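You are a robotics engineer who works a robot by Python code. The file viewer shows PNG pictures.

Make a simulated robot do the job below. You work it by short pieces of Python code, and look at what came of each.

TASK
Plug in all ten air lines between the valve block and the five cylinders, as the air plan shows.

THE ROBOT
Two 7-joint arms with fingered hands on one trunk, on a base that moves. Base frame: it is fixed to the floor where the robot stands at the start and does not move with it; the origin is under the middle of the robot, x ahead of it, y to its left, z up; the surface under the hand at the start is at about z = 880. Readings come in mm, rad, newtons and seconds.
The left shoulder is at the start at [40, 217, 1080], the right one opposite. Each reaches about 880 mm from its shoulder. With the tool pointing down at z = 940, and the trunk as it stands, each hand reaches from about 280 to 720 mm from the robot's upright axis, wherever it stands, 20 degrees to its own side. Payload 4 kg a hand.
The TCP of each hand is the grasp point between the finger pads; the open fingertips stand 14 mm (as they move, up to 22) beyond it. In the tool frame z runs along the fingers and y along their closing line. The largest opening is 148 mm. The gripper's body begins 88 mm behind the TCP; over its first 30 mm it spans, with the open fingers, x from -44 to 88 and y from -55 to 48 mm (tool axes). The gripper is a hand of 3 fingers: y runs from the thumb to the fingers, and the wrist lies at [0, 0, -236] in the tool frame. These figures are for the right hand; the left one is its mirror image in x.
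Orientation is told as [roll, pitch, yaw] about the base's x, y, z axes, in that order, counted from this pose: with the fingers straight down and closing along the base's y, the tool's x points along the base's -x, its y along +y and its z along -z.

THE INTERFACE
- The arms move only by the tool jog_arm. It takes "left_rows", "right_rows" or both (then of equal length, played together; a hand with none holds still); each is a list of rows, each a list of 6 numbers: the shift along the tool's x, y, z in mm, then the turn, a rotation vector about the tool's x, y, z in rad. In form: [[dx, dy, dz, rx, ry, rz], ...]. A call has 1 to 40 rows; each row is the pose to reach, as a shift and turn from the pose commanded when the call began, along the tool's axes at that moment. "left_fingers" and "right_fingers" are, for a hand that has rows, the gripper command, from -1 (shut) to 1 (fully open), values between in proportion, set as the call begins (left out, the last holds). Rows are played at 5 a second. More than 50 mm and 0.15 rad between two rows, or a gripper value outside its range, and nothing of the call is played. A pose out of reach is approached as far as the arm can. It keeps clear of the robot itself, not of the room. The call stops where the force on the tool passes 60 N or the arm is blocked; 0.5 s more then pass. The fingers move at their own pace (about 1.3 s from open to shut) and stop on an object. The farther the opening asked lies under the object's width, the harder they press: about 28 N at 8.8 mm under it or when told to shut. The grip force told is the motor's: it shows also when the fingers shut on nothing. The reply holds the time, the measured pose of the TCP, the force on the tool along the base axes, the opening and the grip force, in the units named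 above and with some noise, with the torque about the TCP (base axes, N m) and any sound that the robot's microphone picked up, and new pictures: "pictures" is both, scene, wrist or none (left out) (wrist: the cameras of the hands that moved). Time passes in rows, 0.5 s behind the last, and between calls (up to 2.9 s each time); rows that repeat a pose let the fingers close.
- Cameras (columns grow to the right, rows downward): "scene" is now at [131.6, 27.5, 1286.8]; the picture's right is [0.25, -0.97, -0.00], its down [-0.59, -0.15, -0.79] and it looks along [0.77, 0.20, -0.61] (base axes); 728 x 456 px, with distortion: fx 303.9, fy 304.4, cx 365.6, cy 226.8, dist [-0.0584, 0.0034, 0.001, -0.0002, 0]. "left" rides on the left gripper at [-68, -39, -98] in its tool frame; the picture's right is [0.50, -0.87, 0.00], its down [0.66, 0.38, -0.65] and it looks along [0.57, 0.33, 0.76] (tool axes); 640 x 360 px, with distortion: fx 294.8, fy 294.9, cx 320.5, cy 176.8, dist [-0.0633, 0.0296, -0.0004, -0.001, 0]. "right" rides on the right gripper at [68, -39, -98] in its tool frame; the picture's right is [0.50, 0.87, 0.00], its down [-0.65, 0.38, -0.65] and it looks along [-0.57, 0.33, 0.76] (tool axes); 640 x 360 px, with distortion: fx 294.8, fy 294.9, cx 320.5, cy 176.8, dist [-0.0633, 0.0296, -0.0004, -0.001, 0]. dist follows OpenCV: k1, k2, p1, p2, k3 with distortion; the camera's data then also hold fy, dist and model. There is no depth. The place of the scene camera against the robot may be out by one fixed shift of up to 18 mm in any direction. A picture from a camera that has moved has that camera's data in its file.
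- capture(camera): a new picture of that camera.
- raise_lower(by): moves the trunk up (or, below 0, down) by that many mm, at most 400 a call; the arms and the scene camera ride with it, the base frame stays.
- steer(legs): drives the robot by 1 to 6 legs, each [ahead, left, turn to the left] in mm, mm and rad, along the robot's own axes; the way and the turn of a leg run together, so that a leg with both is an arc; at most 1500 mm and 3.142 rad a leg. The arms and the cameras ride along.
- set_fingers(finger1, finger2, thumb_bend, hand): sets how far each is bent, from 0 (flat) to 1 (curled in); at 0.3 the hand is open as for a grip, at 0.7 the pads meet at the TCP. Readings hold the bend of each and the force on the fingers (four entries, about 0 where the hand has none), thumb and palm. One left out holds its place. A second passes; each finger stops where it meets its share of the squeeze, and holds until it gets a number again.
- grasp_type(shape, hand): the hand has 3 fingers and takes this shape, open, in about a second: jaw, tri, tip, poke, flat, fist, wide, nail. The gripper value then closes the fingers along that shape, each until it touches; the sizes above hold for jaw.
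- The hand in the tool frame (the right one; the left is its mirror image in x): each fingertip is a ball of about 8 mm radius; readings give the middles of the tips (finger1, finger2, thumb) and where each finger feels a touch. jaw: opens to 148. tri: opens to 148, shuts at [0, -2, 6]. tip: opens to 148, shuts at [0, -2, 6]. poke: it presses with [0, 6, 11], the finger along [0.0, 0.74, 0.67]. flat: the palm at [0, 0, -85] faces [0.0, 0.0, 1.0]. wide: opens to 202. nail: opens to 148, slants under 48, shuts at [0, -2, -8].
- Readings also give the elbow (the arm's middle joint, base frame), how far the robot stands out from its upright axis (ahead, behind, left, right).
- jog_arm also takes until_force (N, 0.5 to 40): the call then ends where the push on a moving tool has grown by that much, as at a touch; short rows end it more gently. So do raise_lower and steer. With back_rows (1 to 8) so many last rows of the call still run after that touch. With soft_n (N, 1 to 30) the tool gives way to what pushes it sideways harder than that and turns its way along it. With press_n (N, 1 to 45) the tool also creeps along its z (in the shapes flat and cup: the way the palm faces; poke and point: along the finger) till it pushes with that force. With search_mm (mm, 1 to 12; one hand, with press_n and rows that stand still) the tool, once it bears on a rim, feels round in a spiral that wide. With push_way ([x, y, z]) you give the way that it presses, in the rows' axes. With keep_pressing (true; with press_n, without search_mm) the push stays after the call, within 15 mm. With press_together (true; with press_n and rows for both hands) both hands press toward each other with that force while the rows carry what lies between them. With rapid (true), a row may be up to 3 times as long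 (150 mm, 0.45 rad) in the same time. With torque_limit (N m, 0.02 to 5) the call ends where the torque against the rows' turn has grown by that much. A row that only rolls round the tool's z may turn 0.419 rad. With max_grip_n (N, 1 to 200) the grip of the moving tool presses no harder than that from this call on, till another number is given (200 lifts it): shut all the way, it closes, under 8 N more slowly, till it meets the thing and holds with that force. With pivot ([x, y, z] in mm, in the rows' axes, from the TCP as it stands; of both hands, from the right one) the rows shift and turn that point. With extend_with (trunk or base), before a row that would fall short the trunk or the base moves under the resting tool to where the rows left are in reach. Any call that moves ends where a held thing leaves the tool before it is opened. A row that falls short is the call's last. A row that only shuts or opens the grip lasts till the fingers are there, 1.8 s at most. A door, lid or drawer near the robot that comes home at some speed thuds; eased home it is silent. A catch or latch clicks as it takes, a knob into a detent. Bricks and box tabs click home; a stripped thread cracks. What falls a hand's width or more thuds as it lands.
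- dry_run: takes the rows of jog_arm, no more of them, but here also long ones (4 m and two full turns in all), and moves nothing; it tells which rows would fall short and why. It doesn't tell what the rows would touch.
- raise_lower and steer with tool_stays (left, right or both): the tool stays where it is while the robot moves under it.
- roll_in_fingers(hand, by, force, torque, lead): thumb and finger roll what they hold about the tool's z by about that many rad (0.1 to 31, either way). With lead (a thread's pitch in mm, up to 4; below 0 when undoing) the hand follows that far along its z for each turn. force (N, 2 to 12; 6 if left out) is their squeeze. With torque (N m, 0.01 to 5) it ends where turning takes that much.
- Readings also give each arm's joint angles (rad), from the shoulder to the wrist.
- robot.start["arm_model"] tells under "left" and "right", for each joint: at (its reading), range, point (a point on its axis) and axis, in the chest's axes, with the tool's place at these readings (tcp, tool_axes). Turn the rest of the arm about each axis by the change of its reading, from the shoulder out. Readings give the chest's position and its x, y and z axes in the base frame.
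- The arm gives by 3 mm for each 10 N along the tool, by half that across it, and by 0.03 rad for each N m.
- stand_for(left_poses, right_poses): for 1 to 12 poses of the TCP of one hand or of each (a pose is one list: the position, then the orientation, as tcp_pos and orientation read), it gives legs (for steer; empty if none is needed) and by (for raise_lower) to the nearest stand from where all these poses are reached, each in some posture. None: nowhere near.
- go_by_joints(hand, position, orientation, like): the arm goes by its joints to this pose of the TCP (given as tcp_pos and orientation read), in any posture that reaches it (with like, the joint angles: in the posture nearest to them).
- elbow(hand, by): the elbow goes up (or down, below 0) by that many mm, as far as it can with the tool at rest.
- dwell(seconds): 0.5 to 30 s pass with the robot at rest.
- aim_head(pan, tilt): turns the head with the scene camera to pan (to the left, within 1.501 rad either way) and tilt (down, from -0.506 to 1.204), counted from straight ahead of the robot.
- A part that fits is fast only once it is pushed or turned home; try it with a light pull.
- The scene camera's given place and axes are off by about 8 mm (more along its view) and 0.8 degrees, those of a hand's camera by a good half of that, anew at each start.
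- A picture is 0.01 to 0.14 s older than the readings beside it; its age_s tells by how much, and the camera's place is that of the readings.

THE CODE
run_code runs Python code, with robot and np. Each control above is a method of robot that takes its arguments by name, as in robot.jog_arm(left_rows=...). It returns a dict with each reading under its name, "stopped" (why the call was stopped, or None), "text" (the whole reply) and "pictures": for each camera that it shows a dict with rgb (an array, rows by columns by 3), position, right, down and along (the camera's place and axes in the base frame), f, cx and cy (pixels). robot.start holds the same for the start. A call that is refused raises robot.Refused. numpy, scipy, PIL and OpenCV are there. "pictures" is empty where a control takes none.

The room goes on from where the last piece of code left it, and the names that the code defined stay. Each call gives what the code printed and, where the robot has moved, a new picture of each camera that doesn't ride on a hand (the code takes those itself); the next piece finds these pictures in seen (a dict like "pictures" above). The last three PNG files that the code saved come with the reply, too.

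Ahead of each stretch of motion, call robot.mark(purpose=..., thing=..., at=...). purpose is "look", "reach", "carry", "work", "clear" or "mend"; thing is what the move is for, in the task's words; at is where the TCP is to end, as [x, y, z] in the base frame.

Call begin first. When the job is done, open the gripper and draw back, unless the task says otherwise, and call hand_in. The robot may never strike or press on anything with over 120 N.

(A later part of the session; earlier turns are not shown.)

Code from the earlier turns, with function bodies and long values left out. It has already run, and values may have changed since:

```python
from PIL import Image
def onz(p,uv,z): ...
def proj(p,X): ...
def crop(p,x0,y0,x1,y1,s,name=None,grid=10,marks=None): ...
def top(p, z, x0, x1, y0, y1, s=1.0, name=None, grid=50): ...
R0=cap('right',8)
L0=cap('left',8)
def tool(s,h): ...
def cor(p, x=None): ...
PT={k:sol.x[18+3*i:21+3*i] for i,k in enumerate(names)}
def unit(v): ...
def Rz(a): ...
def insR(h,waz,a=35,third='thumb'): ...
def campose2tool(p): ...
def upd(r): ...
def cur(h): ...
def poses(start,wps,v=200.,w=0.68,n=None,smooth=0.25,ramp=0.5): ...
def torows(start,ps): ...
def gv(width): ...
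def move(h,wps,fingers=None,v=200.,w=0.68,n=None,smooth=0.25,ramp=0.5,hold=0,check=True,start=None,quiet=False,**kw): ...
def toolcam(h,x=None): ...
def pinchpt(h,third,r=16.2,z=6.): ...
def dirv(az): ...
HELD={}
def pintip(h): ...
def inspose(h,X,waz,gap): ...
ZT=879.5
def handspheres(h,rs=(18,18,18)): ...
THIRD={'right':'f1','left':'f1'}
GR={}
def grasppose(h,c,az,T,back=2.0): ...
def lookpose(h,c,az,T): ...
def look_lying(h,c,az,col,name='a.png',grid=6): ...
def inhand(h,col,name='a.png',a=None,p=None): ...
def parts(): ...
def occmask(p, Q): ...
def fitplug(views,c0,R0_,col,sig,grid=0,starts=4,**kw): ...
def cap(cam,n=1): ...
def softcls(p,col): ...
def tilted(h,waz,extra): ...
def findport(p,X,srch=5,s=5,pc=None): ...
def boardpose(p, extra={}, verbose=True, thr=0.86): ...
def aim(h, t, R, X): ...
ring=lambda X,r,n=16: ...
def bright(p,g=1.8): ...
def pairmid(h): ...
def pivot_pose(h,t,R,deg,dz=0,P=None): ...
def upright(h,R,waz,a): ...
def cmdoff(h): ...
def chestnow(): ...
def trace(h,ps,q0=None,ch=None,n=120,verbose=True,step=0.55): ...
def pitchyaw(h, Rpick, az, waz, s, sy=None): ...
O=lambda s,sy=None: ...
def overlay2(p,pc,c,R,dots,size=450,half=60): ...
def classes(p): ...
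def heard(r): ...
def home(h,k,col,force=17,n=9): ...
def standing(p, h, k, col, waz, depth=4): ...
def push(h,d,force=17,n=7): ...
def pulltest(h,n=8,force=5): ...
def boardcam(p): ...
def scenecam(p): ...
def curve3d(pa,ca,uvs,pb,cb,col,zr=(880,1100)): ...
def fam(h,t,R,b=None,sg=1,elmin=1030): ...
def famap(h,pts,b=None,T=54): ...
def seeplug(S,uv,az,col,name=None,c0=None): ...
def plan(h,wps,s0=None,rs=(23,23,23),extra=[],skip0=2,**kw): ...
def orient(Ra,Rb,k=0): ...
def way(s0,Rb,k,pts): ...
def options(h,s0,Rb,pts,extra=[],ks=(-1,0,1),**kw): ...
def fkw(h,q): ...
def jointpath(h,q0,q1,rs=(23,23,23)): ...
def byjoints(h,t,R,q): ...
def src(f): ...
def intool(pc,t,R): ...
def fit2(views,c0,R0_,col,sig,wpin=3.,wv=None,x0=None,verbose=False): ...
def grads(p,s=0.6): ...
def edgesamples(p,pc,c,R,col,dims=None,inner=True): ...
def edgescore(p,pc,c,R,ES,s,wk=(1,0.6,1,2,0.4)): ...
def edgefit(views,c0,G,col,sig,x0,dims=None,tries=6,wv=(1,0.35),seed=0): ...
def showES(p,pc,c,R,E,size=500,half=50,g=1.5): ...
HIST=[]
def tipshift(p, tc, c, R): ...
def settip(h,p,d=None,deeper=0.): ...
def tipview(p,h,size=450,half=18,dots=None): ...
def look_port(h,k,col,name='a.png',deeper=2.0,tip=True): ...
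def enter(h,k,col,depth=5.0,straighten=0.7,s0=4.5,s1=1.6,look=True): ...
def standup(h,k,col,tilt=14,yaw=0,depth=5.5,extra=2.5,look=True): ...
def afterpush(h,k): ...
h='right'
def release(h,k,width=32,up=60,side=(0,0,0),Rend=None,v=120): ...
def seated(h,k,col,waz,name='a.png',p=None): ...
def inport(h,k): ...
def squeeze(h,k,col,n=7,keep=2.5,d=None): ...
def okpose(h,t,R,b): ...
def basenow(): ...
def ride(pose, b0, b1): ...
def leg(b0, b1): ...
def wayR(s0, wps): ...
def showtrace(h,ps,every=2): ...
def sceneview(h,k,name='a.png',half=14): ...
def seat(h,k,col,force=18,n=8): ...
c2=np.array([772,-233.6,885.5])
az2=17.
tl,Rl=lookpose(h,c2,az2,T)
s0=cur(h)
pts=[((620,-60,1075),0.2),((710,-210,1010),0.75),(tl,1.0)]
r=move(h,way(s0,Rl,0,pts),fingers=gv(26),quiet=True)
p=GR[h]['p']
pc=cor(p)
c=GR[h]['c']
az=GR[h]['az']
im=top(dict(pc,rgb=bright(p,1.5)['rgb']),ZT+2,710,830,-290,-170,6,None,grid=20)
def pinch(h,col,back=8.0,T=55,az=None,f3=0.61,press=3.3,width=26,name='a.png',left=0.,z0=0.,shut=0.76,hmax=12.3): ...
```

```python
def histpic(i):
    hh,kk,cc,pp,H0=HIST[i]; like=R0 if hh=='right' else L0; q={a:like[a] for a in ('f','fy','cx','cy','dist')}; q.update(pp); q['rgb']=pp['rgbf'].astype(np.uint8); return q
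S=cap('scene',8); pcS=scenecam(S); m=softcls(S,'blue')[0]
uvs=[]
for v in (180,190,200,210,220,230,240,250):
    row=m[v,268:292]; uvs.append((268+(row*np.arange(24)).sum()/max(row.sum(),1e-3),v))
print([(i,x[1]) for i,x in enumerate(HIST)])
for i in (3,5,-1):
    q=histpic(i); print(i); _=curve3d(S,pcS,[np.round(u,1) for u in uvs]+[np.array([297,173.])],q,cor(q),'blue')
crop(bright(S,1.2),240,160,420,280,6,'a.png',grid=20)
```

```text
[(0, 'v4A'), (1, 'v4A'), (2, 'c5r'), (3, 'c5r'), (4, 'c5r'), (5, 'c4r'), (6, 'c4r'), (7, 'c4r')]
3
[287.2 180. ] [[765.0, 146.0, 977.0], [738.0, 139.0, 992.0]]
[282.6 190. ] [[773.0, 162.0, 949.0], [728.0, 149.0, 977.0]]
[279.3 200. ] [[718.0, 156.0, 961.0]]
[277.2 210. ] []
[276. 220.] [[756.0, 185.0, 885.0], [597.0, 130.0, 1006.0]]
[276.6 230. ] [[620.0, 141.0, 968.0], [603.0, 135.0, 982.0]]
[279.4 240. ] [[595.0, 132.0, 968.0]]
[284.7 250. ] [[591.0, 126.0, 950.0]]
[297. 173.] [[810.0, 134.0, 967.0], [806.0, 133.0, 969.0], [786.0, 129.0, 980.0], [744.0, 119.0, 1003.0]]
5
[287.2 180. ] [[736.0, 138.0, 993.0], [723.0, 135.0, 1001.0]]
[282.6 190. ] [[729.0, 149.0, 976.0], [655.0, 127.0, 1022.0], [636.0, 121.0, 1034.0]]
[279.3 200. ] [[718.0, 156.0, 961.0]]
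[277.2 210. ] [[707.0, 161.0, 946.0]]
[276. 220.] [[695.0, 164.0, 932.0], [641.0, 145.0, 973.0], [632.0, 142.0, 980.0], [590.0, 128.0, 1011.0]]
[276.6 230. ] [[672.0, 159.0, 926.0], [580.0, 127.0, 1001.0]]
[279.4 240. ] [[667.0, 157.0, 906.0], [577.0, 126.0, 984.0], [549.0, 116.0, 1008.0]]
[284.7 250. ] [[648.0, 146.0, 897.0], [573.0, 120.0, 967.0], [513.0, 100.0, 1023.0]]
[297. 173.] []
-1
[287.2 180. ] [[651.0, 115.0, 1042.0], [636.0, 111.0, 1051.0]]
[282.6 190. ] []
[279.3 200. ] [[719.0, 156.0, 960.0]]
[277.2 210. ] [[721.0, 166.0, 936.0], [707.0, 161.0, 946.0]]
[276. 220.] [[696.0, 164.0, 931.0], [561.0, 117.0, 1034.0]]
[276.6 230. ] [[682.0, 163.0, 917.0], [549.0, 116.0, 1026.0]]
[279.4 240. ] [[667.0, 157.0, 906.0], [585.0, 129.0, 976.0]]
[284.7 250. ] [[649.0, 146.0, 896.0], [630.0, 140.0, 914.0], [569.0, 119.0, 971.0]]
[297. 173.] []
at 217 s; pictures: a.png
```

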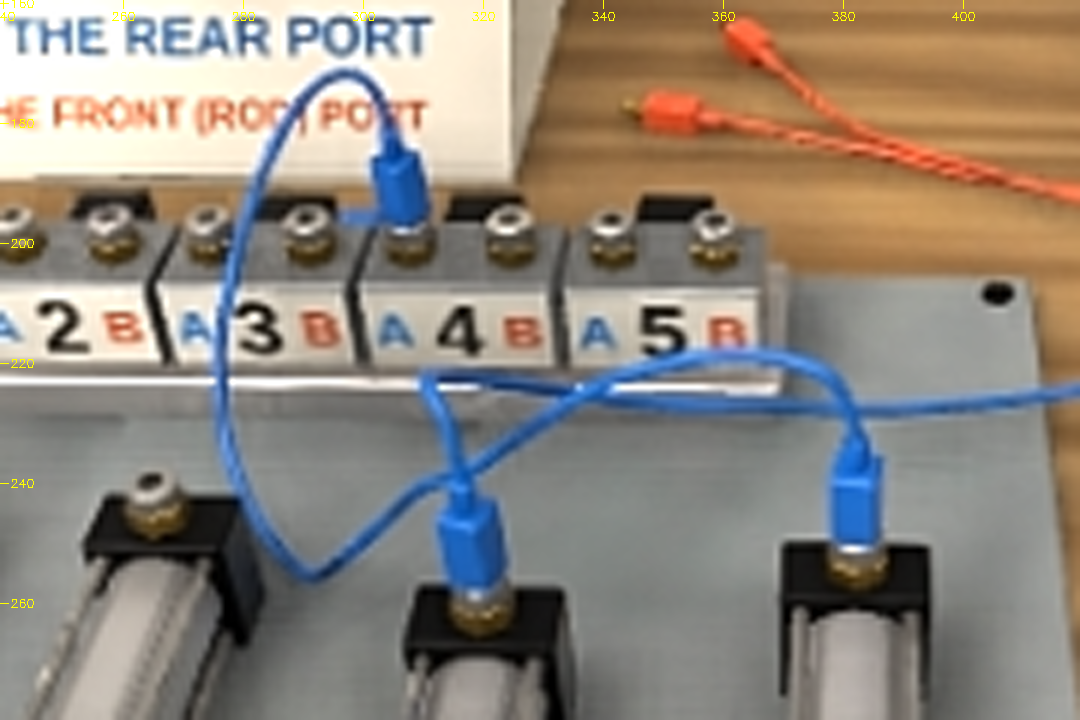

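```python
k='v3A'; s0=cur(h); Rp=s0[1]; az=GR[h]['az']
CABLES={'L7':np.array([(744,107,987),(744,119,1003),(737,138,992),(729,149,976),(718,156,961),(707,161,946),(695,164,932),(667,157,906)],float)}
def cableclear(h,t,R,rs=(24,12,12)):
    nm,P,rad=handspheres(h,rs); X=t+P@R.T; out={}
    for n,C in CABLES.items():
        C=np.vstack([np.linspace(a,b,6) for a,b in zip(C[:-1],C[1:])]); d=np.linalg.norm(X[:,None]-C[None],axis=2).min(1)-rad-2; out[n]=(round(d.min()),nm[d.argmin()])
    return out
def losclear(h,t,R,k):
    o=t+R@toolcam(h)['position']; v=unit(PT[k]-o); out={}
    for n,C in CABLES.items():
        C=np.vstack([np.linspace(a,b,6) for a,b in zip(C[:-1],C[1:])])-o; s=C@v; d=np.linalg.norm(C-s[:,None]*v,axis=1)*np.linalg.norm(PT[k]-o)/np.maximum(s,1); out[n]=round(d[s<np.linalg.norm(PT[k]-o)].min())
    return out
for waz in (-135,-150,-165,-180,-195,-210):
    ti,Ri=inspose(h,PT[k],waz,-4); tu,Ru=PT[k]+[0,0,20]+6*dirv(waz),insR(h,waz,14,'f1')
    print(waz,cableclear(h,ti,Ri),cableclear(h,tu,Ru,(12,12,12)),'view',losclear(h,ti+[0,0,14],Ri,k),fam(h,ti,Ri)[0].round(2),np.round(fam(h,ti,Ri)[1],1),fam(h,tu,Ru)[0].round(2),np.round(fam(h,tu,Ru)[1],1))
```

```text
-135 {'L7': (-1, 'f1')} {'L7': (-6, 'f1')} view {'L7': 10} 0.75 [ 1.9  0.4 -1.8  1.6 -2.1  1.1  1.6] 0.53 [ 1.8  0.1 -1.6  1.  -2.   1.8  0.8]
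-150 {'L7': (-8, 'f1')} {'L7': (-1, 'f1')} view {'L7': 5} 0.66 [ 1.9  0.3 -1.9  1.6 -2.2  1.3  1.9] 0.51 [ 1.8  0.1 -1.6  1.  -2.1  1.8  1.1]
-165 {'L7': (-4, 'f1')} {'L7': (5, 'f1')} view {'L7': 3} 0.58 [ 2.   0.2 -2.   1.5 -2.2  1.4  2.1] 0.47 [ 1.8  0.1 -1.5  0.9 -2.2  1.9  1.3]
-180 {'L7': (1, 'th')} {'L7': (8, 'th')} view {'L7': 11} 0.49 [ 1.9  0.1 -1.9  1.4 -2.4  1.7  2.2] 0.41 [ 1.8  0.  -1.6  0.9 -2.3  2.   1.5]
-195 {'L7': (3, 'th')} {'L7': (2, 'th')} view {'L7': 18} 0.37 [ 1.9 -0.  -1.8  1.2 -2.5  1.9  2.2] 0.34 [ 1.8 -0.1 -1.5  0.7 -2.4  2.1  1.7]
-210 {'L7': (5, 'th')} {'L7': (1, 'th')} view {'L7': 25} 0.23 [ 1.8 -0.2 -1.8  0.9 -2.6  2.1  2.1] 0.25 [ 1.8 -0.2 -1.6  0.5 -2.4  2.1  1.8]
at 217 s; pictures: none, as the robot has not moved
```

```python
waz=-185; ti,Ri=inspose(h,PT[k],waz,11); py=lambda s,sy:pitchyaw(h,Rp,az,waz,s,sy)
w=wayR(s0,[(s0[0]+[-6,0,35],Rp),((735,-195,985),py(0.5,0.1)),((700,-100,1045),py(0.9,0.35)),((685,30,1062),py(1,0.65)),((690,160,1045),py(1,0.93)),(ti+[-18,3,14],Ri),(ti,Ri)])
ps=plan(h,w,rs=(24,12,12),v=180,w=0.72,skip0=3)
robot.mark(purpose='carry',thing='blue air line from the gripper, to valve 3 port A',at=ti.round().tolist())
r=move(h,w,v=180,w=0.72); _=look_port(h,k,'blue',deeper=1.0)
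```

```text
rows 32 [(17.4, 'port v3A', 'f1', 28), (26.0, 'port v3B', 'f1', 28), (26.6, 'valves', 'f1', 28)]
cost 1.52 end [ 1.8  0.1 -1.7  1.3 -2.6  2.   2. ] elbow [ 549.  -84. 1173.] min margin 0.09 (j5) elbow z options 1147..1294
right hand would fall short: row 29, 30, 31, 32 (row 29: joint 7 at its end (1 is at the shoulder); short by 3.0 mm and 0.838 rad; another posture of the arm reaches the last pose; with extend_with the robot looks for a place from which the rows are in reach)
right hand would fall short: row 29, 30, 31, 32 (row 29: joint 7 at its end (1 is at the shoulder); short by 3.0 mm and 0.838 rad; another posture of the arm reaches the last pose; with extend_with the robot looks for a place from which the rows are in reach)
right fingertips at the last pose, as now bent (base frame): [[728.0, 174.0, 971.0], [751.0, 188.0, 988.0], [749.0, 164.0, 990.0]]
Traceback (most recent call last):
  File "code147", line 5, in <module>
    r=move(h,w,v=180,w=0.72); _=look_port(h,k,'blue',deeper=1.0)
  File "code17", line 11, in move
    print(d['text']); raise RuntimeError('not in reach')
                      ^^^^^^^^^^^^^^^^^^^^^^^^^^^^^^^^^^
RuntimeError: not in reach
at 217 s; pictures: scene
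```

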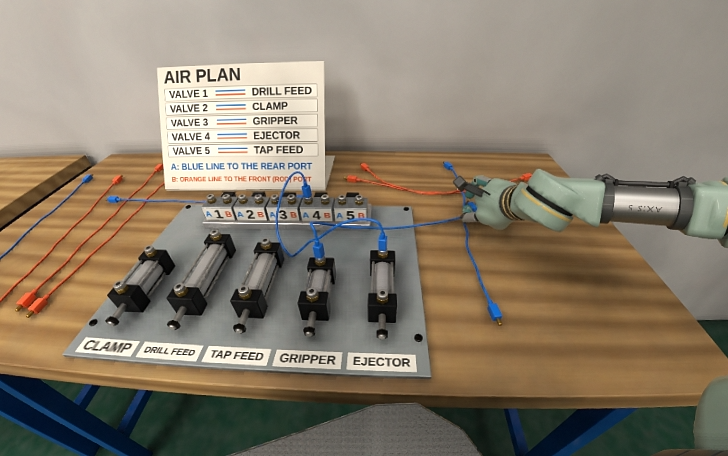

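```python
showtrace(h,ps,3)
def dry(h,w,s0=None,**kw):
    s0=cur(h) if s0 is None else s0; ps=poses(s0,w,**kw); return len(ps),robot.dry_run(**{h+'_rows':torows(s0,ps[:40])})['text'].split('\n')[0][:130]
for waz in (-185,-178,-170):
    ti,Ri=inspose(h,PT[k],waz,11); py=lambda s,sy:pitchyaw(h,Rp,az,waz,s,sy)
    for sc in (((0.5,0.1),(0.9,0.35),(1,0.65),(1,0.93)),((0.6,0.05),(0.9,0.25),(0.9,0.5),(0.9,0.8)),((0.4,0.2),(0.6,0.45),(0.75,0.7),(0.9,0.93))):
        w=wayR(s0,[(s0[0]+[-6,0,35],Rp),((735,-195,985),py(*sc[0])),((700,-100,1045),py(*sc[1])),((690,30,1062),py(*sc[2])),((695,160,1045),py(*sc[3])),(ti+[-18,3,14],Ri),(ti,Ri)])
        print(waz,sc,dry(h,w,s0,v=180,w_=0) if False else None,end=' '); ps=poses(s0,w,v=180,w=0.72); print(len(ps),robot.dry_run(right_rows=torows(s0,ps))['text'][:110].split('\n')[0])
```

```text
cost 1.52 end [ 1.8  0.1 -1.7  1.3 -2.6  2.   2. ] elbow [ 549.  -84. 1173.] min margin 0.09 (j5) elbow z options 1147..1294
0 [ 766. -242.  902.] [ 1.82  1.33 -1.98  2.1  -2.77  1.1  -1.11] [ 419. -490. 1097.]
3 [ 750. -223.  953.] [ 2.04  1.18 -1.95  1.95 -2.29  1.44 -1.39] [ 450. -459. 1145.]
6 [ 737. -198.  980.] [ 2.01  0.96 -1.82  1.6  -2.06  1.86 -1.59] [ 495. -401. 1173.]
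9 [ 723. -162. 1006.] [ 1.98  0.87 -1.74  1.38 -1.91  2.04 -1.47] [ 513. -371. 1179.]
12 [ 709. -124. 1030.] [ 1.88  0.83 -1.54  1.25 -1.85  2.17 -1.2 ] [ 527. -356. 1162.]
15 [ 698.  -77. 1048.] [ 1.74  0.83 -1.28  1.34 -1.83  2.1  -0.64] [ 534. -353. 1135.]
18 [ 691.  -24. 1055.] [ 1.67  0.83 -1.15  1.62 -1.89  1.83  0.12] [ 535. -355. 1120.]
21 [ 686.   30. 1060.] [ 1.64  0.75 -1.1   1.83 -2.14  1.73  0.82] [ 548. -330. 1113.]
24 [ 687.   87. 1054.] [ 1.77  0.55 -1.3   1.84 -2.41  1.84  1.38] [ 564. -259. 1151.]
27 [ 692.  143. 1044.] [ 1.86  0.28 -1.49  1.68 -2.61  2.01  1.79] [ 561. -161. 1185.]
30 [737. 170. 997.] [ 1.85  0.08 -1.69  1.34 -2.6   1.96  2.02] [ 549.  -88. 1178.]
-185 ((0.5, 0.1), (0.9, 0.35), (1, 0.65), (1, 0.93)) None 32 right hand would fall short: row 29, 30, 31, 32 (row 29: joint 7 at its end (1 is at the shoulder); short by 3
-185 ((0.6, 0.05), (0.9, 0.25), (0.9, 0.5), (0.9, 0.8)) None 33 right hand would fall short: row 31, 32, 33 (row 31: joint 7 at its end (1 is at the shoulder); short by 3.0 m
-185 ((0.4, 0.2), (0.6, 0.45), (0.75, 0.7), (0.9, 0.93)) None 29 right hand would fall short: row 26, 27, 28, 29 (row 26: joint 7 at its end (1 is at the shoulder); short by 3
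-178 ((0.5, 0.1), (0.9, 0.35), (1, 0.65), (1, 0.93)) None 31 right hand would fall short: row 29, 30, 31 (row 29: joint 7 at its end (1 is at the shoulder); short by 4.0 m
-178 ((0.6, 0.05), (0.9, 0.25), (0.9, 0.5), (0.9, 0.8)) None 32 right hand would fall short: row 31, 32 (row 31: joint 7 at its end (1 is at the shoulder); short by 2.0 mm an
-178 ((0.4, 0.2), (0.6, 0.45), (0.75, 0.7), (0.9, 0.93)) None 29 right hand would fall short: row 27, 28, 29 (row 27: joint 7 at its end (1 is at the shoulder); short by 4.0 m
-170 ((0.5, 0.1), (0.9, 0.35), (1, 0.65), (1, 0.93)) None 30 every row is in reach
-170 ((0.6, 0.05), (0.9, 0.25), (0.9, 0.5), (0.9, 0.8)) None 31 every row is in reach
-170 ((0.4, 0.2), (0.6, 0.45), (0.75, 0.7), (0.9, 0.93)) None 28 every row is in reach
at 217 s; pictures: scene
```

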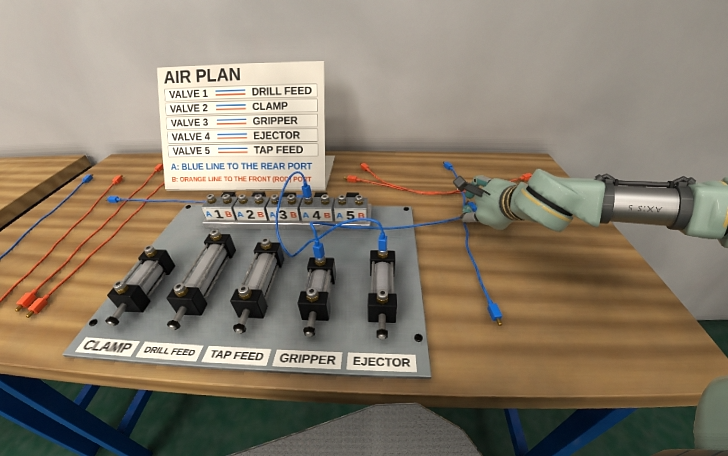

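```python
waz=-170; ti,Ri=inspose(h,PT[k],waz,11); py=lambda s,sy:pitchyaw(h,Rp,az,waz,s,sy)
w=wayR(s0,[(s0[0]+[-6,0,35],Rp),((735,-195,985),py(0.4,0.2)),((700,-100,1045),py(0.65,0.45)),((690,30,1062),py(0.85,0.72)),((693,135,1050),py(0.97,0.95)),((705,175,1030),Ri)])
robot.mark(purpose='carry',thing='blue air line from the gripper, to valve 3 port A',at=[705,175,1030])
r=move(h,w,v=180,w=0.72); _=inhand(h,'blue'); s1=cur(h)
for waz in (-170,-180,-188):
    ti,Ri=inspose(h,PT[k],waz,11); tu,Ru=PT[k]+[0,0,20]+6*dirv(waz),insR(h,waz,14,'f1'); ps=poses(s1,[(ti+[-14,2,10],Ri),(ti,Ri),(ti-[0,0,15],Ri),(tu,Ru)],v=100); print(waz,robot.dry_run(right_rows=torows(s1,ps))['text'].split('\n')[0][:150]); trace(h,ps)
```

```text
stopped: None | t 223.5 | chest [117.0, 12.0, 1077.9]
tcp_pos [705.7, 177.0, 1029.7]; orientation [-0.419, -0.562, 0.811]; ft_force [-0.5, 0.2, -0.4]; wrist_torque [0.01, 0.0, -0.01]; grip_width 15.2; gripper_force 10.6; bend [0.61, 0.66, 0.69]; finger forces [0.0, 10.3, 0.1, 0.1, 10.0, 0.0]; fingertips [[20.6, 12.2, 6.3], [-11.5, 12.7, 6.2], [0.0, -8.4, 5.5]]; joint angles [1.963, 0.168, -1.693, 1.56, -2.447, 1.824, 1.991]; elbow [545.1, -123.6, 1214.2]
  * right_touch: [-, [-9.2, 6.4, 6.9], [-4.1, -5.3, 4.6]]
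  * right joints allow a turn about the tool's z of: [1.222, -5.236]
pinch in plug frame [-5.  -0.6  1.8] turn [-0.03 -0.02 -0.04] third [12.4  3.8 23.6] pair gap 24.0 pin [ 8.1 10.8 29.6]  191.8
-170 every row is in reach
cost 0.18 end [ 1.8  0.1 -1.6  0.9 -2.2  1.9  1.4] elbow [ 553.  -78. 1160.] min margin 0.37 (j5) elbow z options 1108..1251
-180 every row is in reach
cost 0.16 end [ 1.8  0.  -1.6  0.9 -2.3  2.   1.5] elbow [ 549.  -65. 1158.] min margin 0.34 (j5) elbow z options 1114..1244
-188 every row is in reach
cost 0.15 end [ 1.8 -0.  -1.6  0.8 -2.3  2.   1.6] elbow [ 544.  -53. 1161.] min margin 0.33 (j5) elbow z options 1120..1236
at 224 s; pictures: scene, a.png
```

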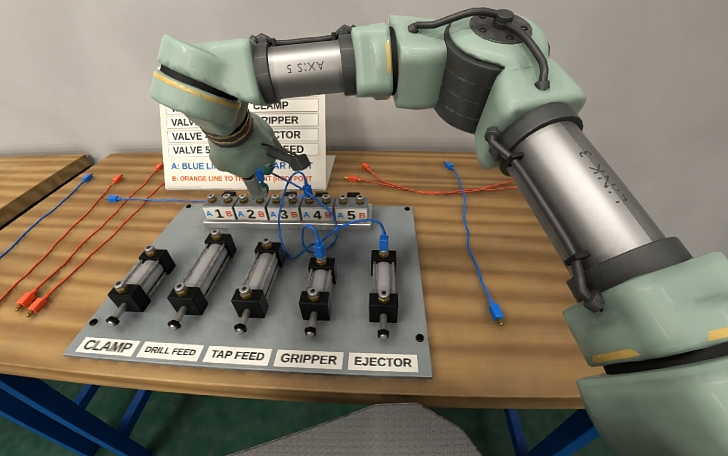

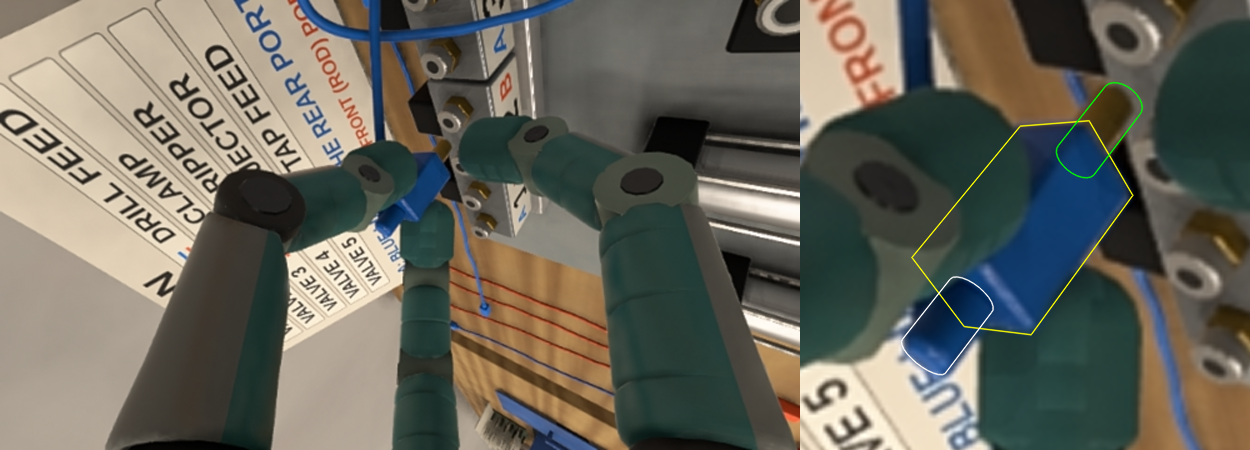

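```python
S=cap('scene',8); p=GR[h]['ph']
Image.fromarray(np.hstack([crop(bright(S,1.3),230,140,400,280,5,grid=20),crop(bright(p,1.4),220,0,360,140,5,grid=20)])).save('a.png')
pcS=scenecam(S); _=curve3d(S,pcS,[np.array(u,float) for u in ((276,174),(285,179),(295,185))],p,boardcam(p),'blue')
```

```text
[276. 174.] [[725.0, 155.0, 1012.0]]
[285. 179.] [[731.0, 142.0, 998.0], [704.0, 135.0, 1013.0], [657.0, 122.0, 1040.0]]
[295. 185.] [[900.0, 166.0, 883.0]]
at 224 s; pictures: a.png
```

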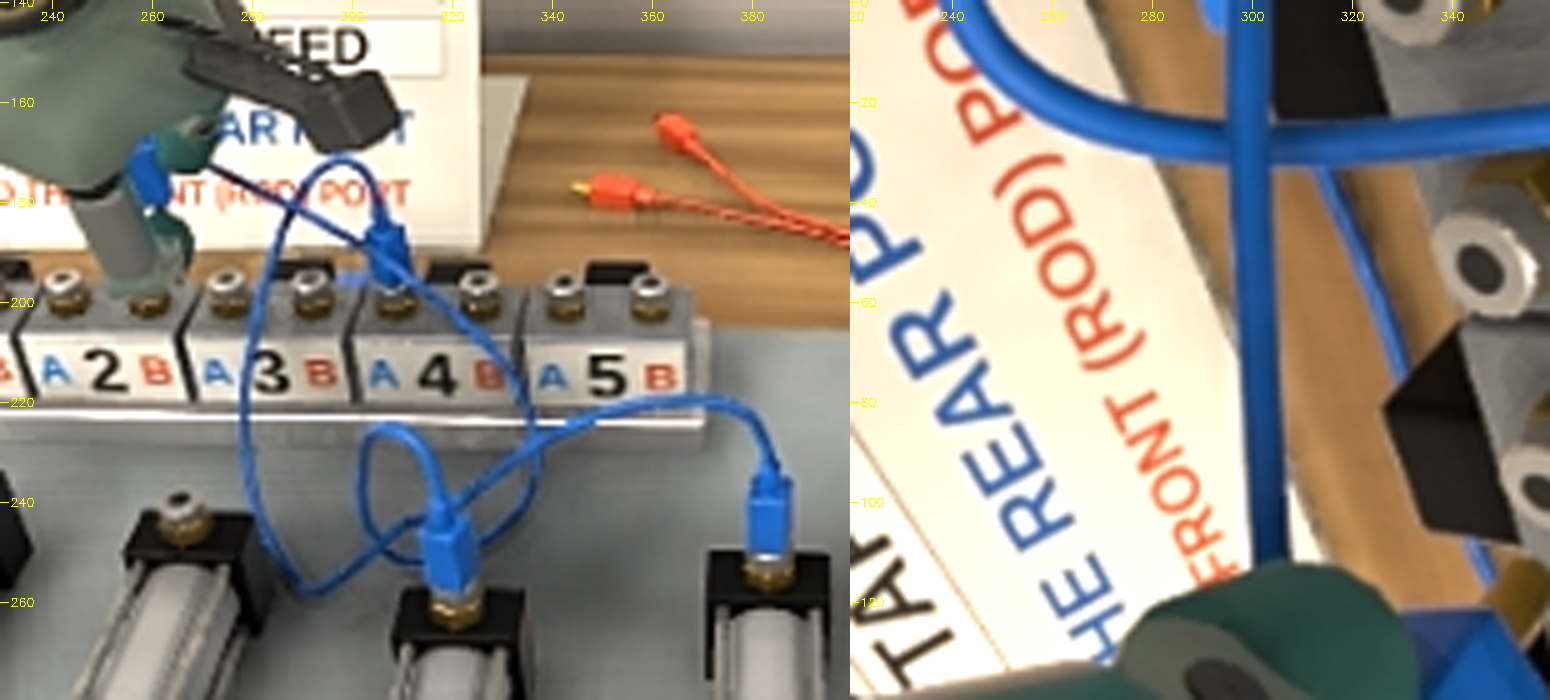

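```python
waz=-186; ti,Ri=inspose(h,PT[k],waz,11)
robot.mark(purpose='carry',thing='blue air line from the gripper, to valve 3 port A',at=ti.round().tolist())
r=move(h,[(ti+[-12,2,10],Ri),(ti,Ri)],v=90); _=look_port(h,k,'blue',deeper=1.0)
```

```text
stopped: None | t 225.1 | chest [117.1, 12.3, 1077.9]
tcp_pos [737.9, 172.1, 991.8]; orientation [-0.412, -0.542, 0.512]; ft_force [-0.6, -0.3, -0.5]; wrist_torque [-0.04, 0.02, 0.01]; grip_width 15.2; gripper_force 10.3; bend [0.61, 0.66, 0.69]; finger forces [0.0, 10.4, 0.1, 0.0, 10.2, 0.1]; fingertips [[20.6, 12.2, 6.3], [-11.5, 12.7, 6.2], [0.0, -8.4, 5.5]]; joint angles [1.908, 0.047, -1.778, 1.309, -2.478, 1.911, 2.087]; elbow [542.3, -79.8, 1192.7]
  * right_touch: [-, [-9.1, 7.2, 6.4], [-2.4, -4.8, 4.8]]
  * right joints allow a turn about the tool's z of: [1.047, -5.236]
pinch in plug frame [-5.  -0.6  1.8] turn [-0.03 -0.02 -0.03] third [12.3  3.7 23.7] pair gap 24.0 pin [ 8.1 10.6 29.6]  201.8
ports {'v1A': [-0.1, -0.0], 'v1B': [-0.1, 0.0], 'v2A': [0.0, 0.0], 'v2B': [0.0, -0.1], 'v3A': [0.1, -0.0]} shift [ 0.  -0.7 -0.7] [ 0.0002  0.     -0.001 ]
tip (2.0, -1.1, [1.9, 5.7]) pin - port [-0.8 -1.2  7.6] axis [ 0.004 -0.007 -1.   ] tilt 38.0 port seen True
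at 225 s; pictures: scene, a.png
```

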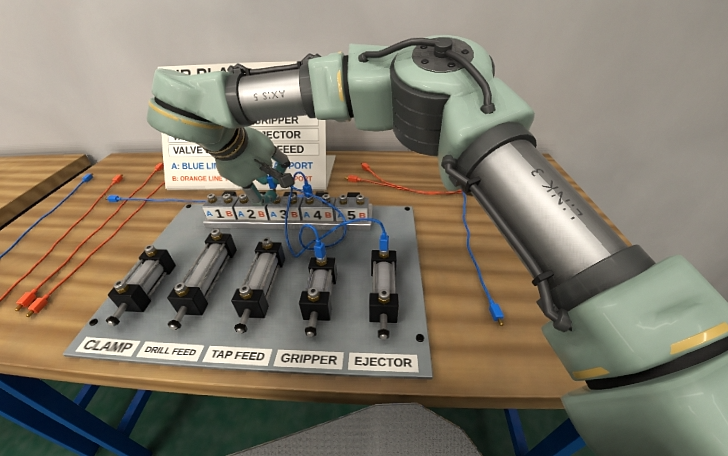

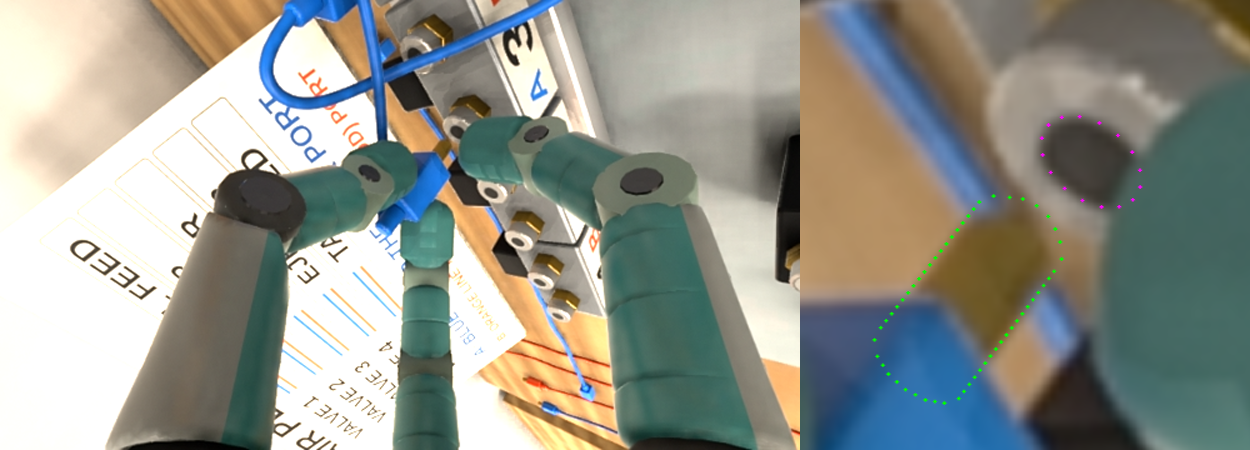

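```python
def nudge(h,k,da,dn=0.,show=True):
    tc=toolcam(h); c,R=HELD[h]; tip=pintip(h); a=unit(proj(tc,tip)-proj(tc,tip-R[:,0]*4)); n=np.array([-a[1],a[0]])
    settip(h,None,a*da+n*dn); t,Rt=GR[h]['pose']; GR[h]['e']=t+Rt@pintip(h)-PT[k]; print('pin - port',GR[h]['e'].round(1))
    if show: Image.fromarray(tipview(GR[h]['ph'],h,640,20,(ring(PT[k],3.3,16)-t)@Rt)).save('a.png')
nudge(h,k,-3.0)
```

```text
pin - port [-0.1 -0.8  8.7]
at 225 s; pictures: a.png
```

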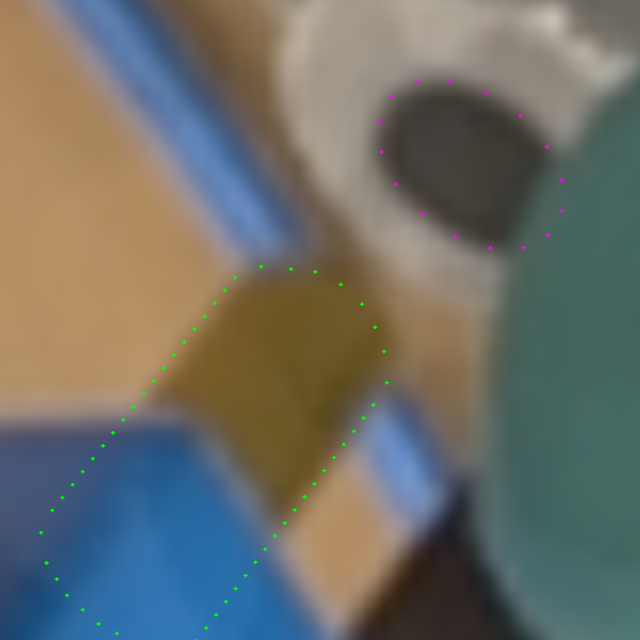

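```python
robot.mark(purpose='work',thing='blue air line, plug into valve 3 port A',at=[740,173,972])
_=enter(h,k,'blue'); inport(h,k)
```

```text
rows 11 stopped:  F [-0.1, 0.1, 2.6] [0.0, 10.8, 0.0, 0.0, 10.4, 0.0] []
pinch in plug frame [-4.2 -0.5  1.2] turn [-0.05 -0.02 -0.05] third [13.2  2.9 22.7] pair gap 22.7 pin [ 8.5 10.6 28.4]  197.4
ports {'v1A': [-0.0, 0.2], 'v1B': [-0.0, -0.1], 'v2A': [-0.1, -0.0], 'v2B': [0.1, -0.1]} shift [-0.  -0.6 -0.2] [ 0.0006 -0.     -0.0002]
pin - port [ 0.2  1.2 -3.4] axis [ 0.001  0.017 -1.   ] tilt 38.0 port seen False
in the port: [-0.4  0.8 -2.8] moved along the view -0.9
at 228 s; pictures: scene, a.png
```

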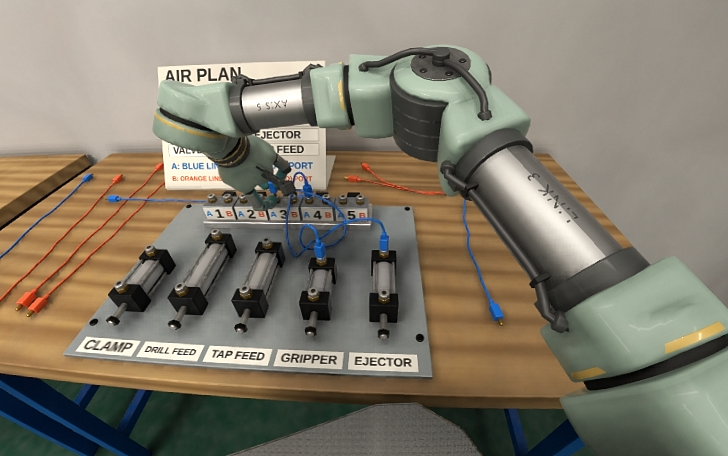

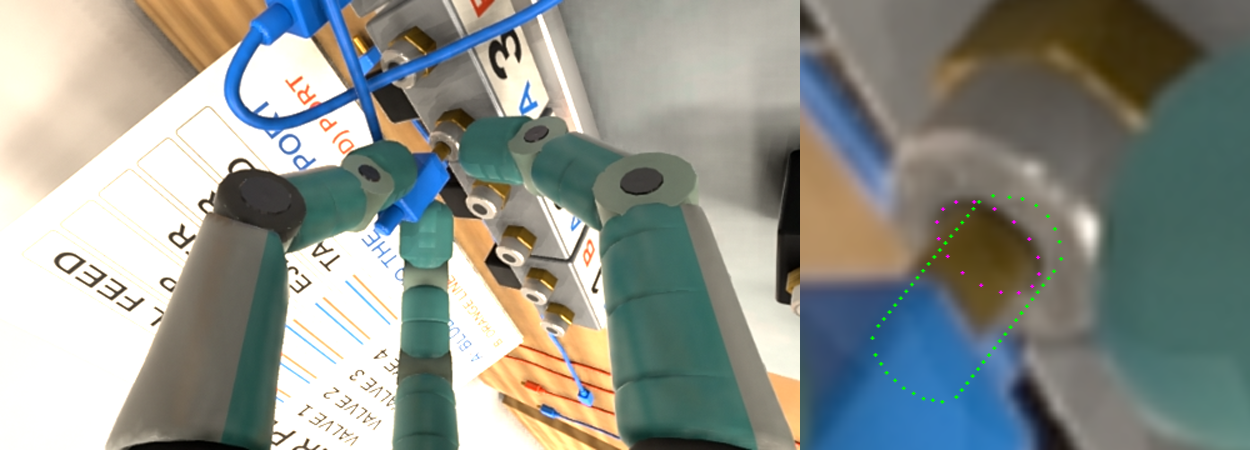

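```python
GR[h]['e'][2]=-2.3; _=standup(h,k,'blue',depth=5.0,extra=2.2); inport(h,k)
```

```text
shift of the pinch [ 0.5 -0.4 -4.9] waz 175
stopped: None F [-0.3, 0.1, 5.3] [0.1, 11.0, 0.0, 0.1, 11.9, 0.0] []
pinch in plug frame [-3.8 -0.5  0.6] turn [-0.01 -0.1  -0.06] third [ 6.8  2.5 27.5] pair gap 23.5 pin [ 1.2  5.3 31.3]  144.4
ports {'c2r': [-0.1, 0.1], 'v1A': [0.2, 0.1], 'v1B': [0.1, 0.1], 'v2A': [0.1, -0.1], 'v2B': [-0.2, -0.2]} shift [-0.7 -0.1 -0.5] [0.0003 0.0003 0.0006]
pin - port [-1.3  0.7 -5.5] axis [-0.093  0.063 -0.994] tilt 14.0 port seen False
in the port: [-1.   1.  -6.1] moved along the view 0.8
at 231 s; pictures: scene, a.png
```

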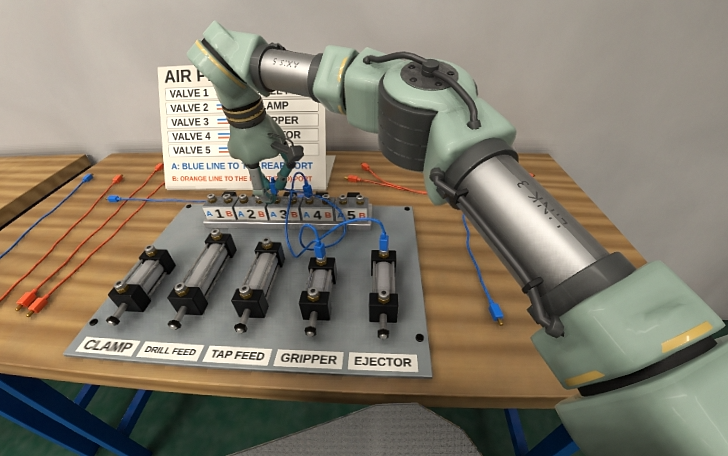

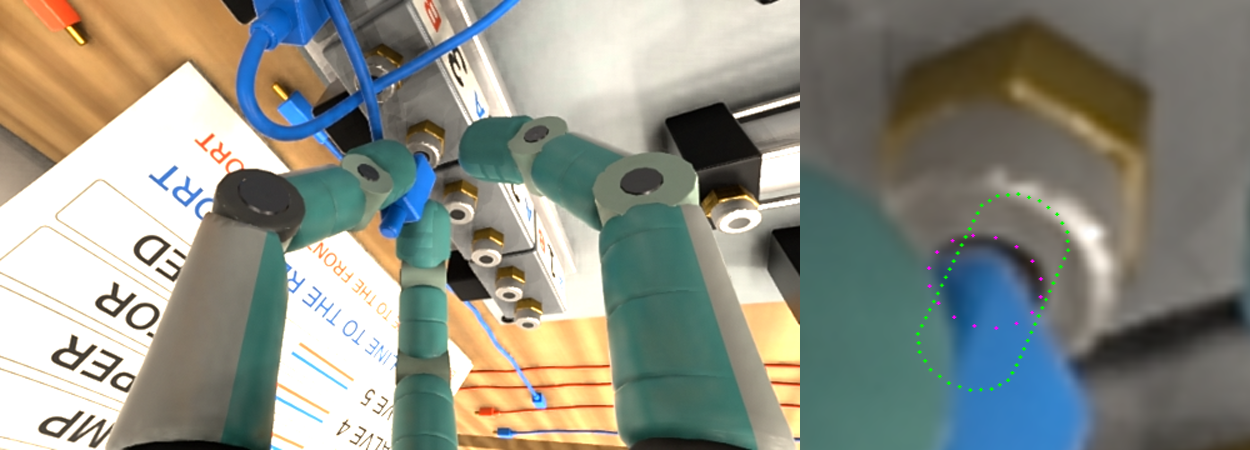

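```python
seat(h,k,'blue')
```

```text
pinch - port [ 1.7 -1.6 23.4] shift [-0.9  0.8] 1.7
stopped: None F [-2.4, -0.9, 0.9] [12.9, 13.4, 0.1, 0.1, 12.8, 0.0] [[1.1, 0.9, 5.0], [-11.8, 8.4, 5.7], [-0.3, -10.6, 4.8]] []
tips - port [[-8.7, -1.8, 20.9], [-0.2, 10.5, 21.9], [-2.9, -11.6, 22.8]] cmd [-0.3 -0.2  0.3]
stopped: None t 234.7 dz -6.2 F [-4.0, 0.5, 16.0] [26.2, 25.1, 0.0, 0.1, 25.9, 0.1] ['heard: snap']
tips - port [[-9.4, -2.6, 15.0], [-3.0, 10.2, 15.3], [-5.4, -11.4, 16.7]] cmd [ 0.5 -0.6 -9.8]
at 235 s; pictures: scene, a.png
```

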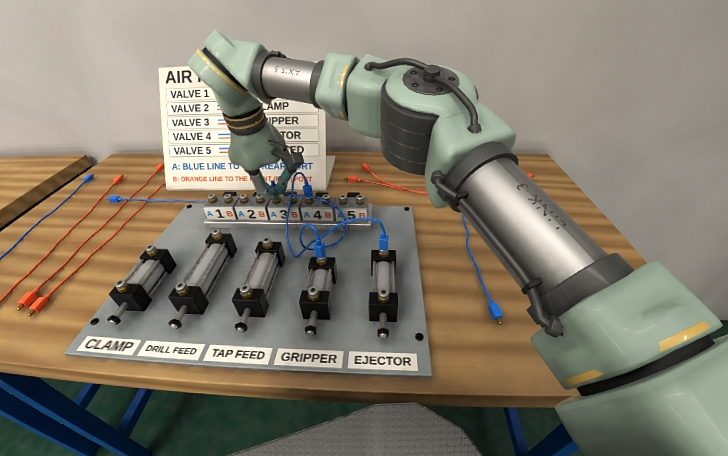

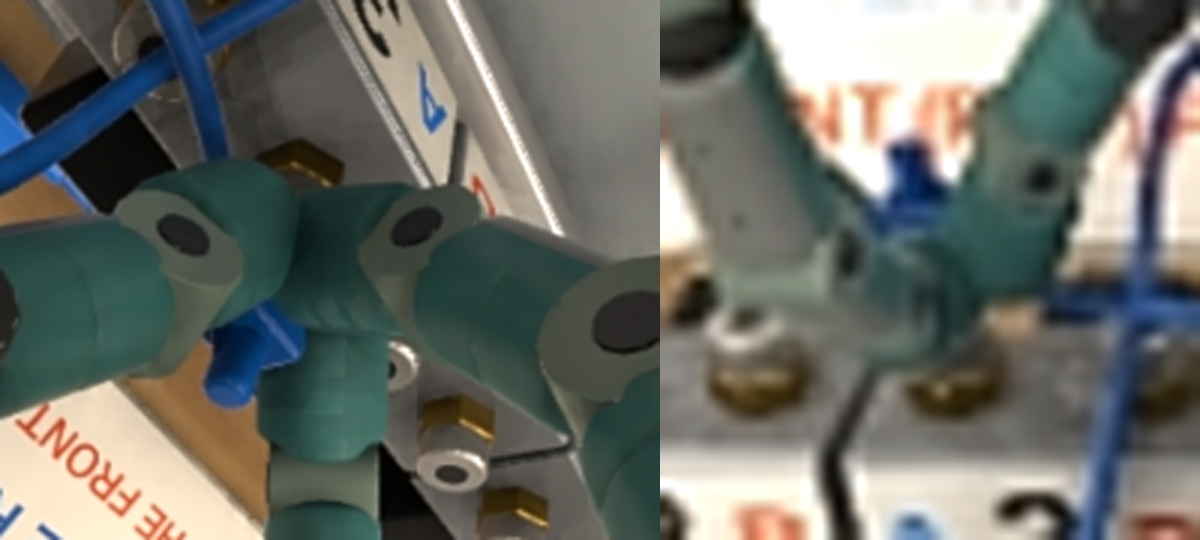

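```python
robot.mark(purpose='clear',thing='blue air line in valve 3 port A',at=[715,170,1050])
r=release(h,k,up=80,side=(-22,0,0)); seated(h,k,'blue',175)
S=cap('scene',8); crop(bright(S,1.3),230,150,400,280,6,'b.png',grid=20)
```

```text
stopped: None t 237.6 F [0.0, 0.1, 0.1] [0.0, 0.1, 0.1, 0.0, 0.1, 0.0] []
gap under the plug [ 0.  -0.3  0.1] {'x': [-0.12, 0.32, -0.07, 0.03, -0.01, 0.01], 'n': '', 'rms': 123.1}
at 238 s; pictures: scene, a.png, b.png
```

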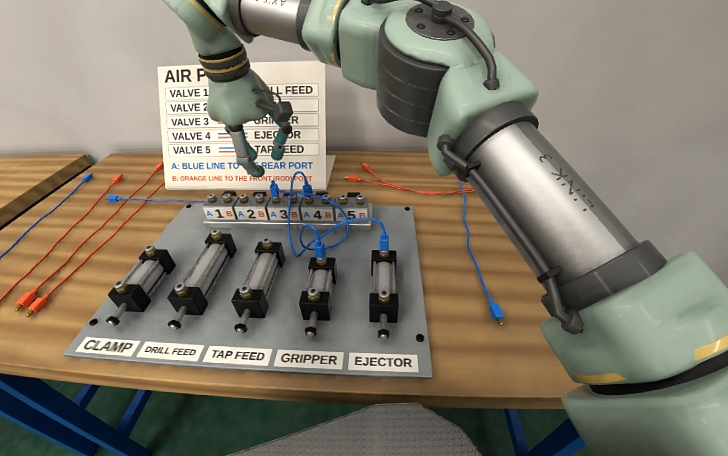

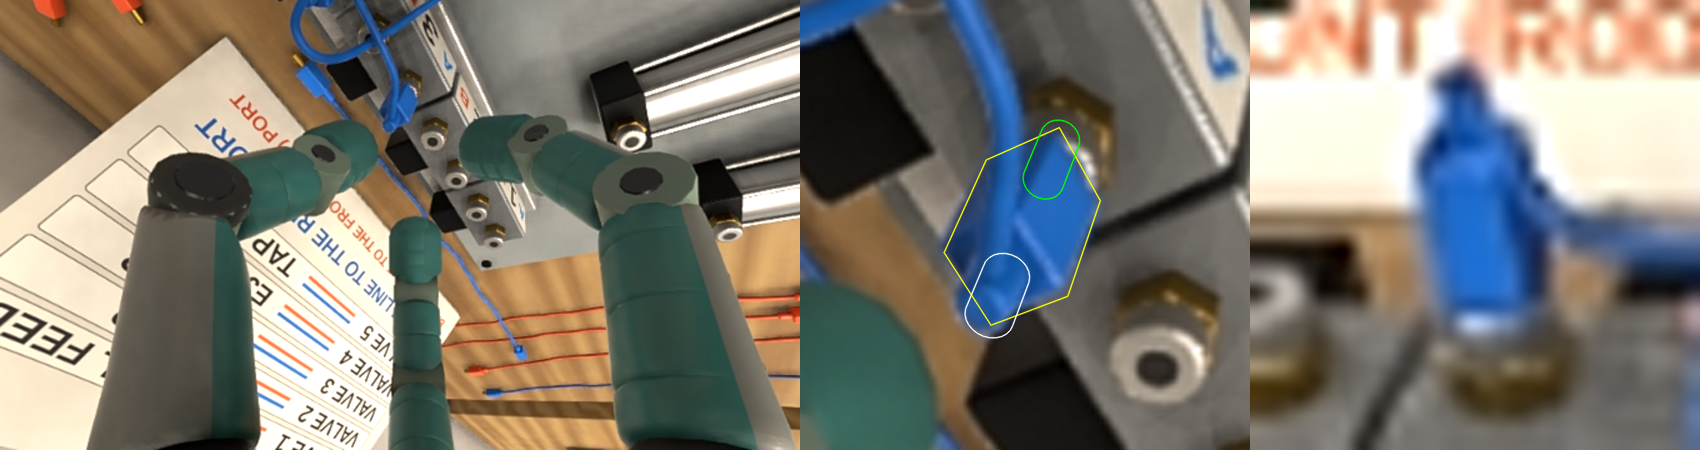

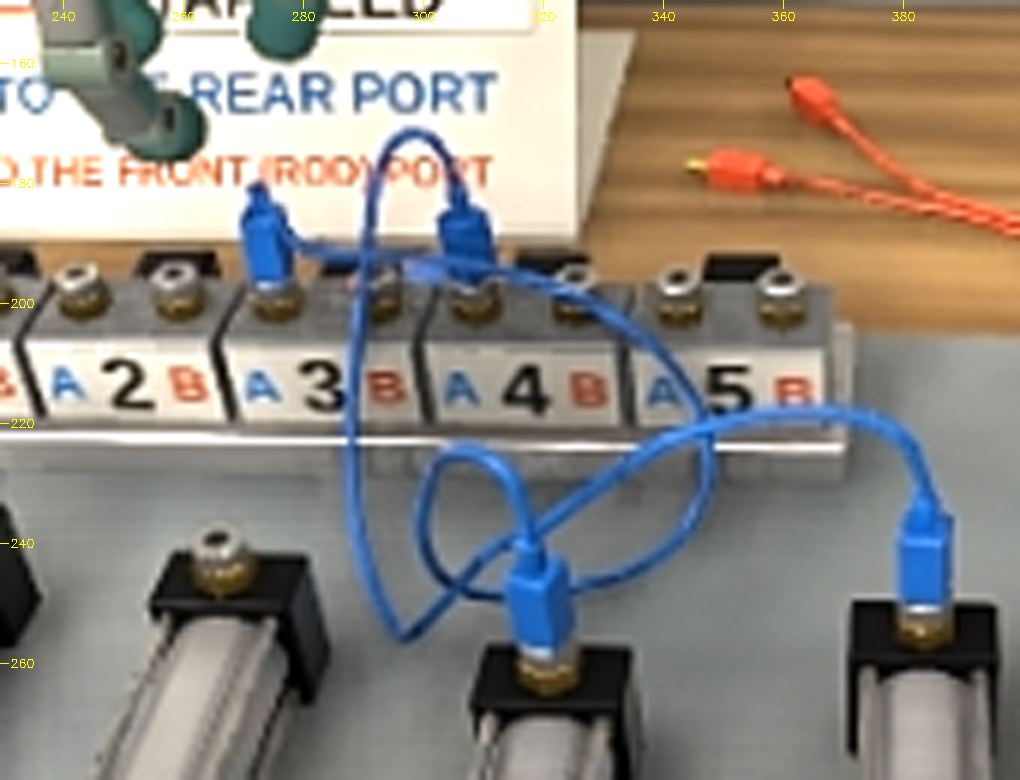

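```python
def dryps(h,s0,ps): return robot.dry_run(**{h+'_rows':torows(s0,ps[:40])})['text'].split('\n')[0][:160]
c2,az2=seeplug(S,(495,313),-176,'blue'); T=52; tl,Rl=lookpose(h,c2,az2,T); s0=cur(h); print(tl.round())
pts=[((690,60,1075),0.1),((620,-110,1065),0.45),((545,-190,985),0.88),(tl,1.0)]
options(h,s0,Rl,pts,extra=[grasppose(h,c2,az2,T,8)]); w=way(s0,Rl,0,pts); ps=plan(h,w,extra=[grasppose(h,c2,az2,T,8)]); showtrace(h,ps+[grasppose(h,c2,az2,T,8)],3)
```

```text
plug [ 502.8 -196.2  885.5] az -177.5 77.0
[ 524. -195.  916.]
k 0 twist -0.2 rows 16 cost 0.27 end [ 1.8  0.9 -2.   1.6 -1.6  2.4  1.1] elbow [ 515. -388. 1120.] min margin 0.34 (j6) elbow z options 1055..1187
rows 16 [(0.9, 'table', 'th', 14), (48.1, 'board', 'f2', 14), (72.1, 'plug v4A', 'f2', 0)]
cost 0.27 end [ 1.8  0.9 -2.   1.6 -1.6  2.4  1.1] elbow [ 515. -388. 1120.] min margin 0.34 (j6) elbow z options 1055..1187
every row is in reach
cost 0.27 end [ 1.8  0.9 -2.   1.6 -1.6  2.4  1.1] elbow [ 515. -388. 1120.] min margin 0.34 (j6) elbow z options 1055..1187
0 [ 717.  165. 1052.] [ 1.97  0.   -1.67  0.85 -2.13  2.07  1.55] [ 526.  -64. 1219.]
3 [ 692.   74. 1069.] [ 2.04  0.27 -1.68  1.17 -2.05  2.17  1.55] [ 540. -162. 1238.]
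6 [ 653.  -30. 1070.] [ 2.07  0.52 -1.7   1.36 -1.97  2.34  1.39] [ 536. -255. 1235.]
9 [ 604. -125. 1046.] [ 2.14  0.73 -1.92  1.47 -1.79  2.44  1.17] [ 515. -329. 1228.]
12 [ 548. -183.  977.] [ 2.01  0.87 -2.04  1.56 -1.72  2.52  0.99] [ 512. -372. 1175.]
15 [ 524. -195.  916.] [ 1.82  0.91 -2.03  1.58 -1.69  2.48  0.97] [ 519. -380. 1128.]
at 238 s; pictures: scene
```

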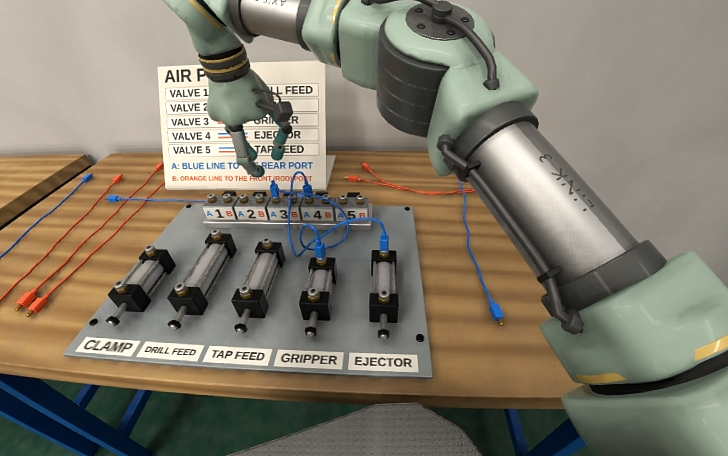

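```python
robot.mark(purpose='reach',thing='near plug of the third blue air line',at=tl.round().tolist())
r=move(h,w,fingers=gv(28),quiet=True); print(r['stopped'],r['right_joint angles'],r['right_elbow']); look_lying(h,c2,az2,'blue')
```

```text
None [1.824, 0.918, -2.021, 1.593, -1.698, 2.48, 0.976] [518.9, -380.5, 1126.7]
plug [ 502.7 -194.4  885.7] az -177.2 {'x': [-0.02, -1.75, 0.31, 0.01, 0.0, 0.01], 'n': '', 'rms': 200.0}
at 242 s; pictures: scene, a.png
```

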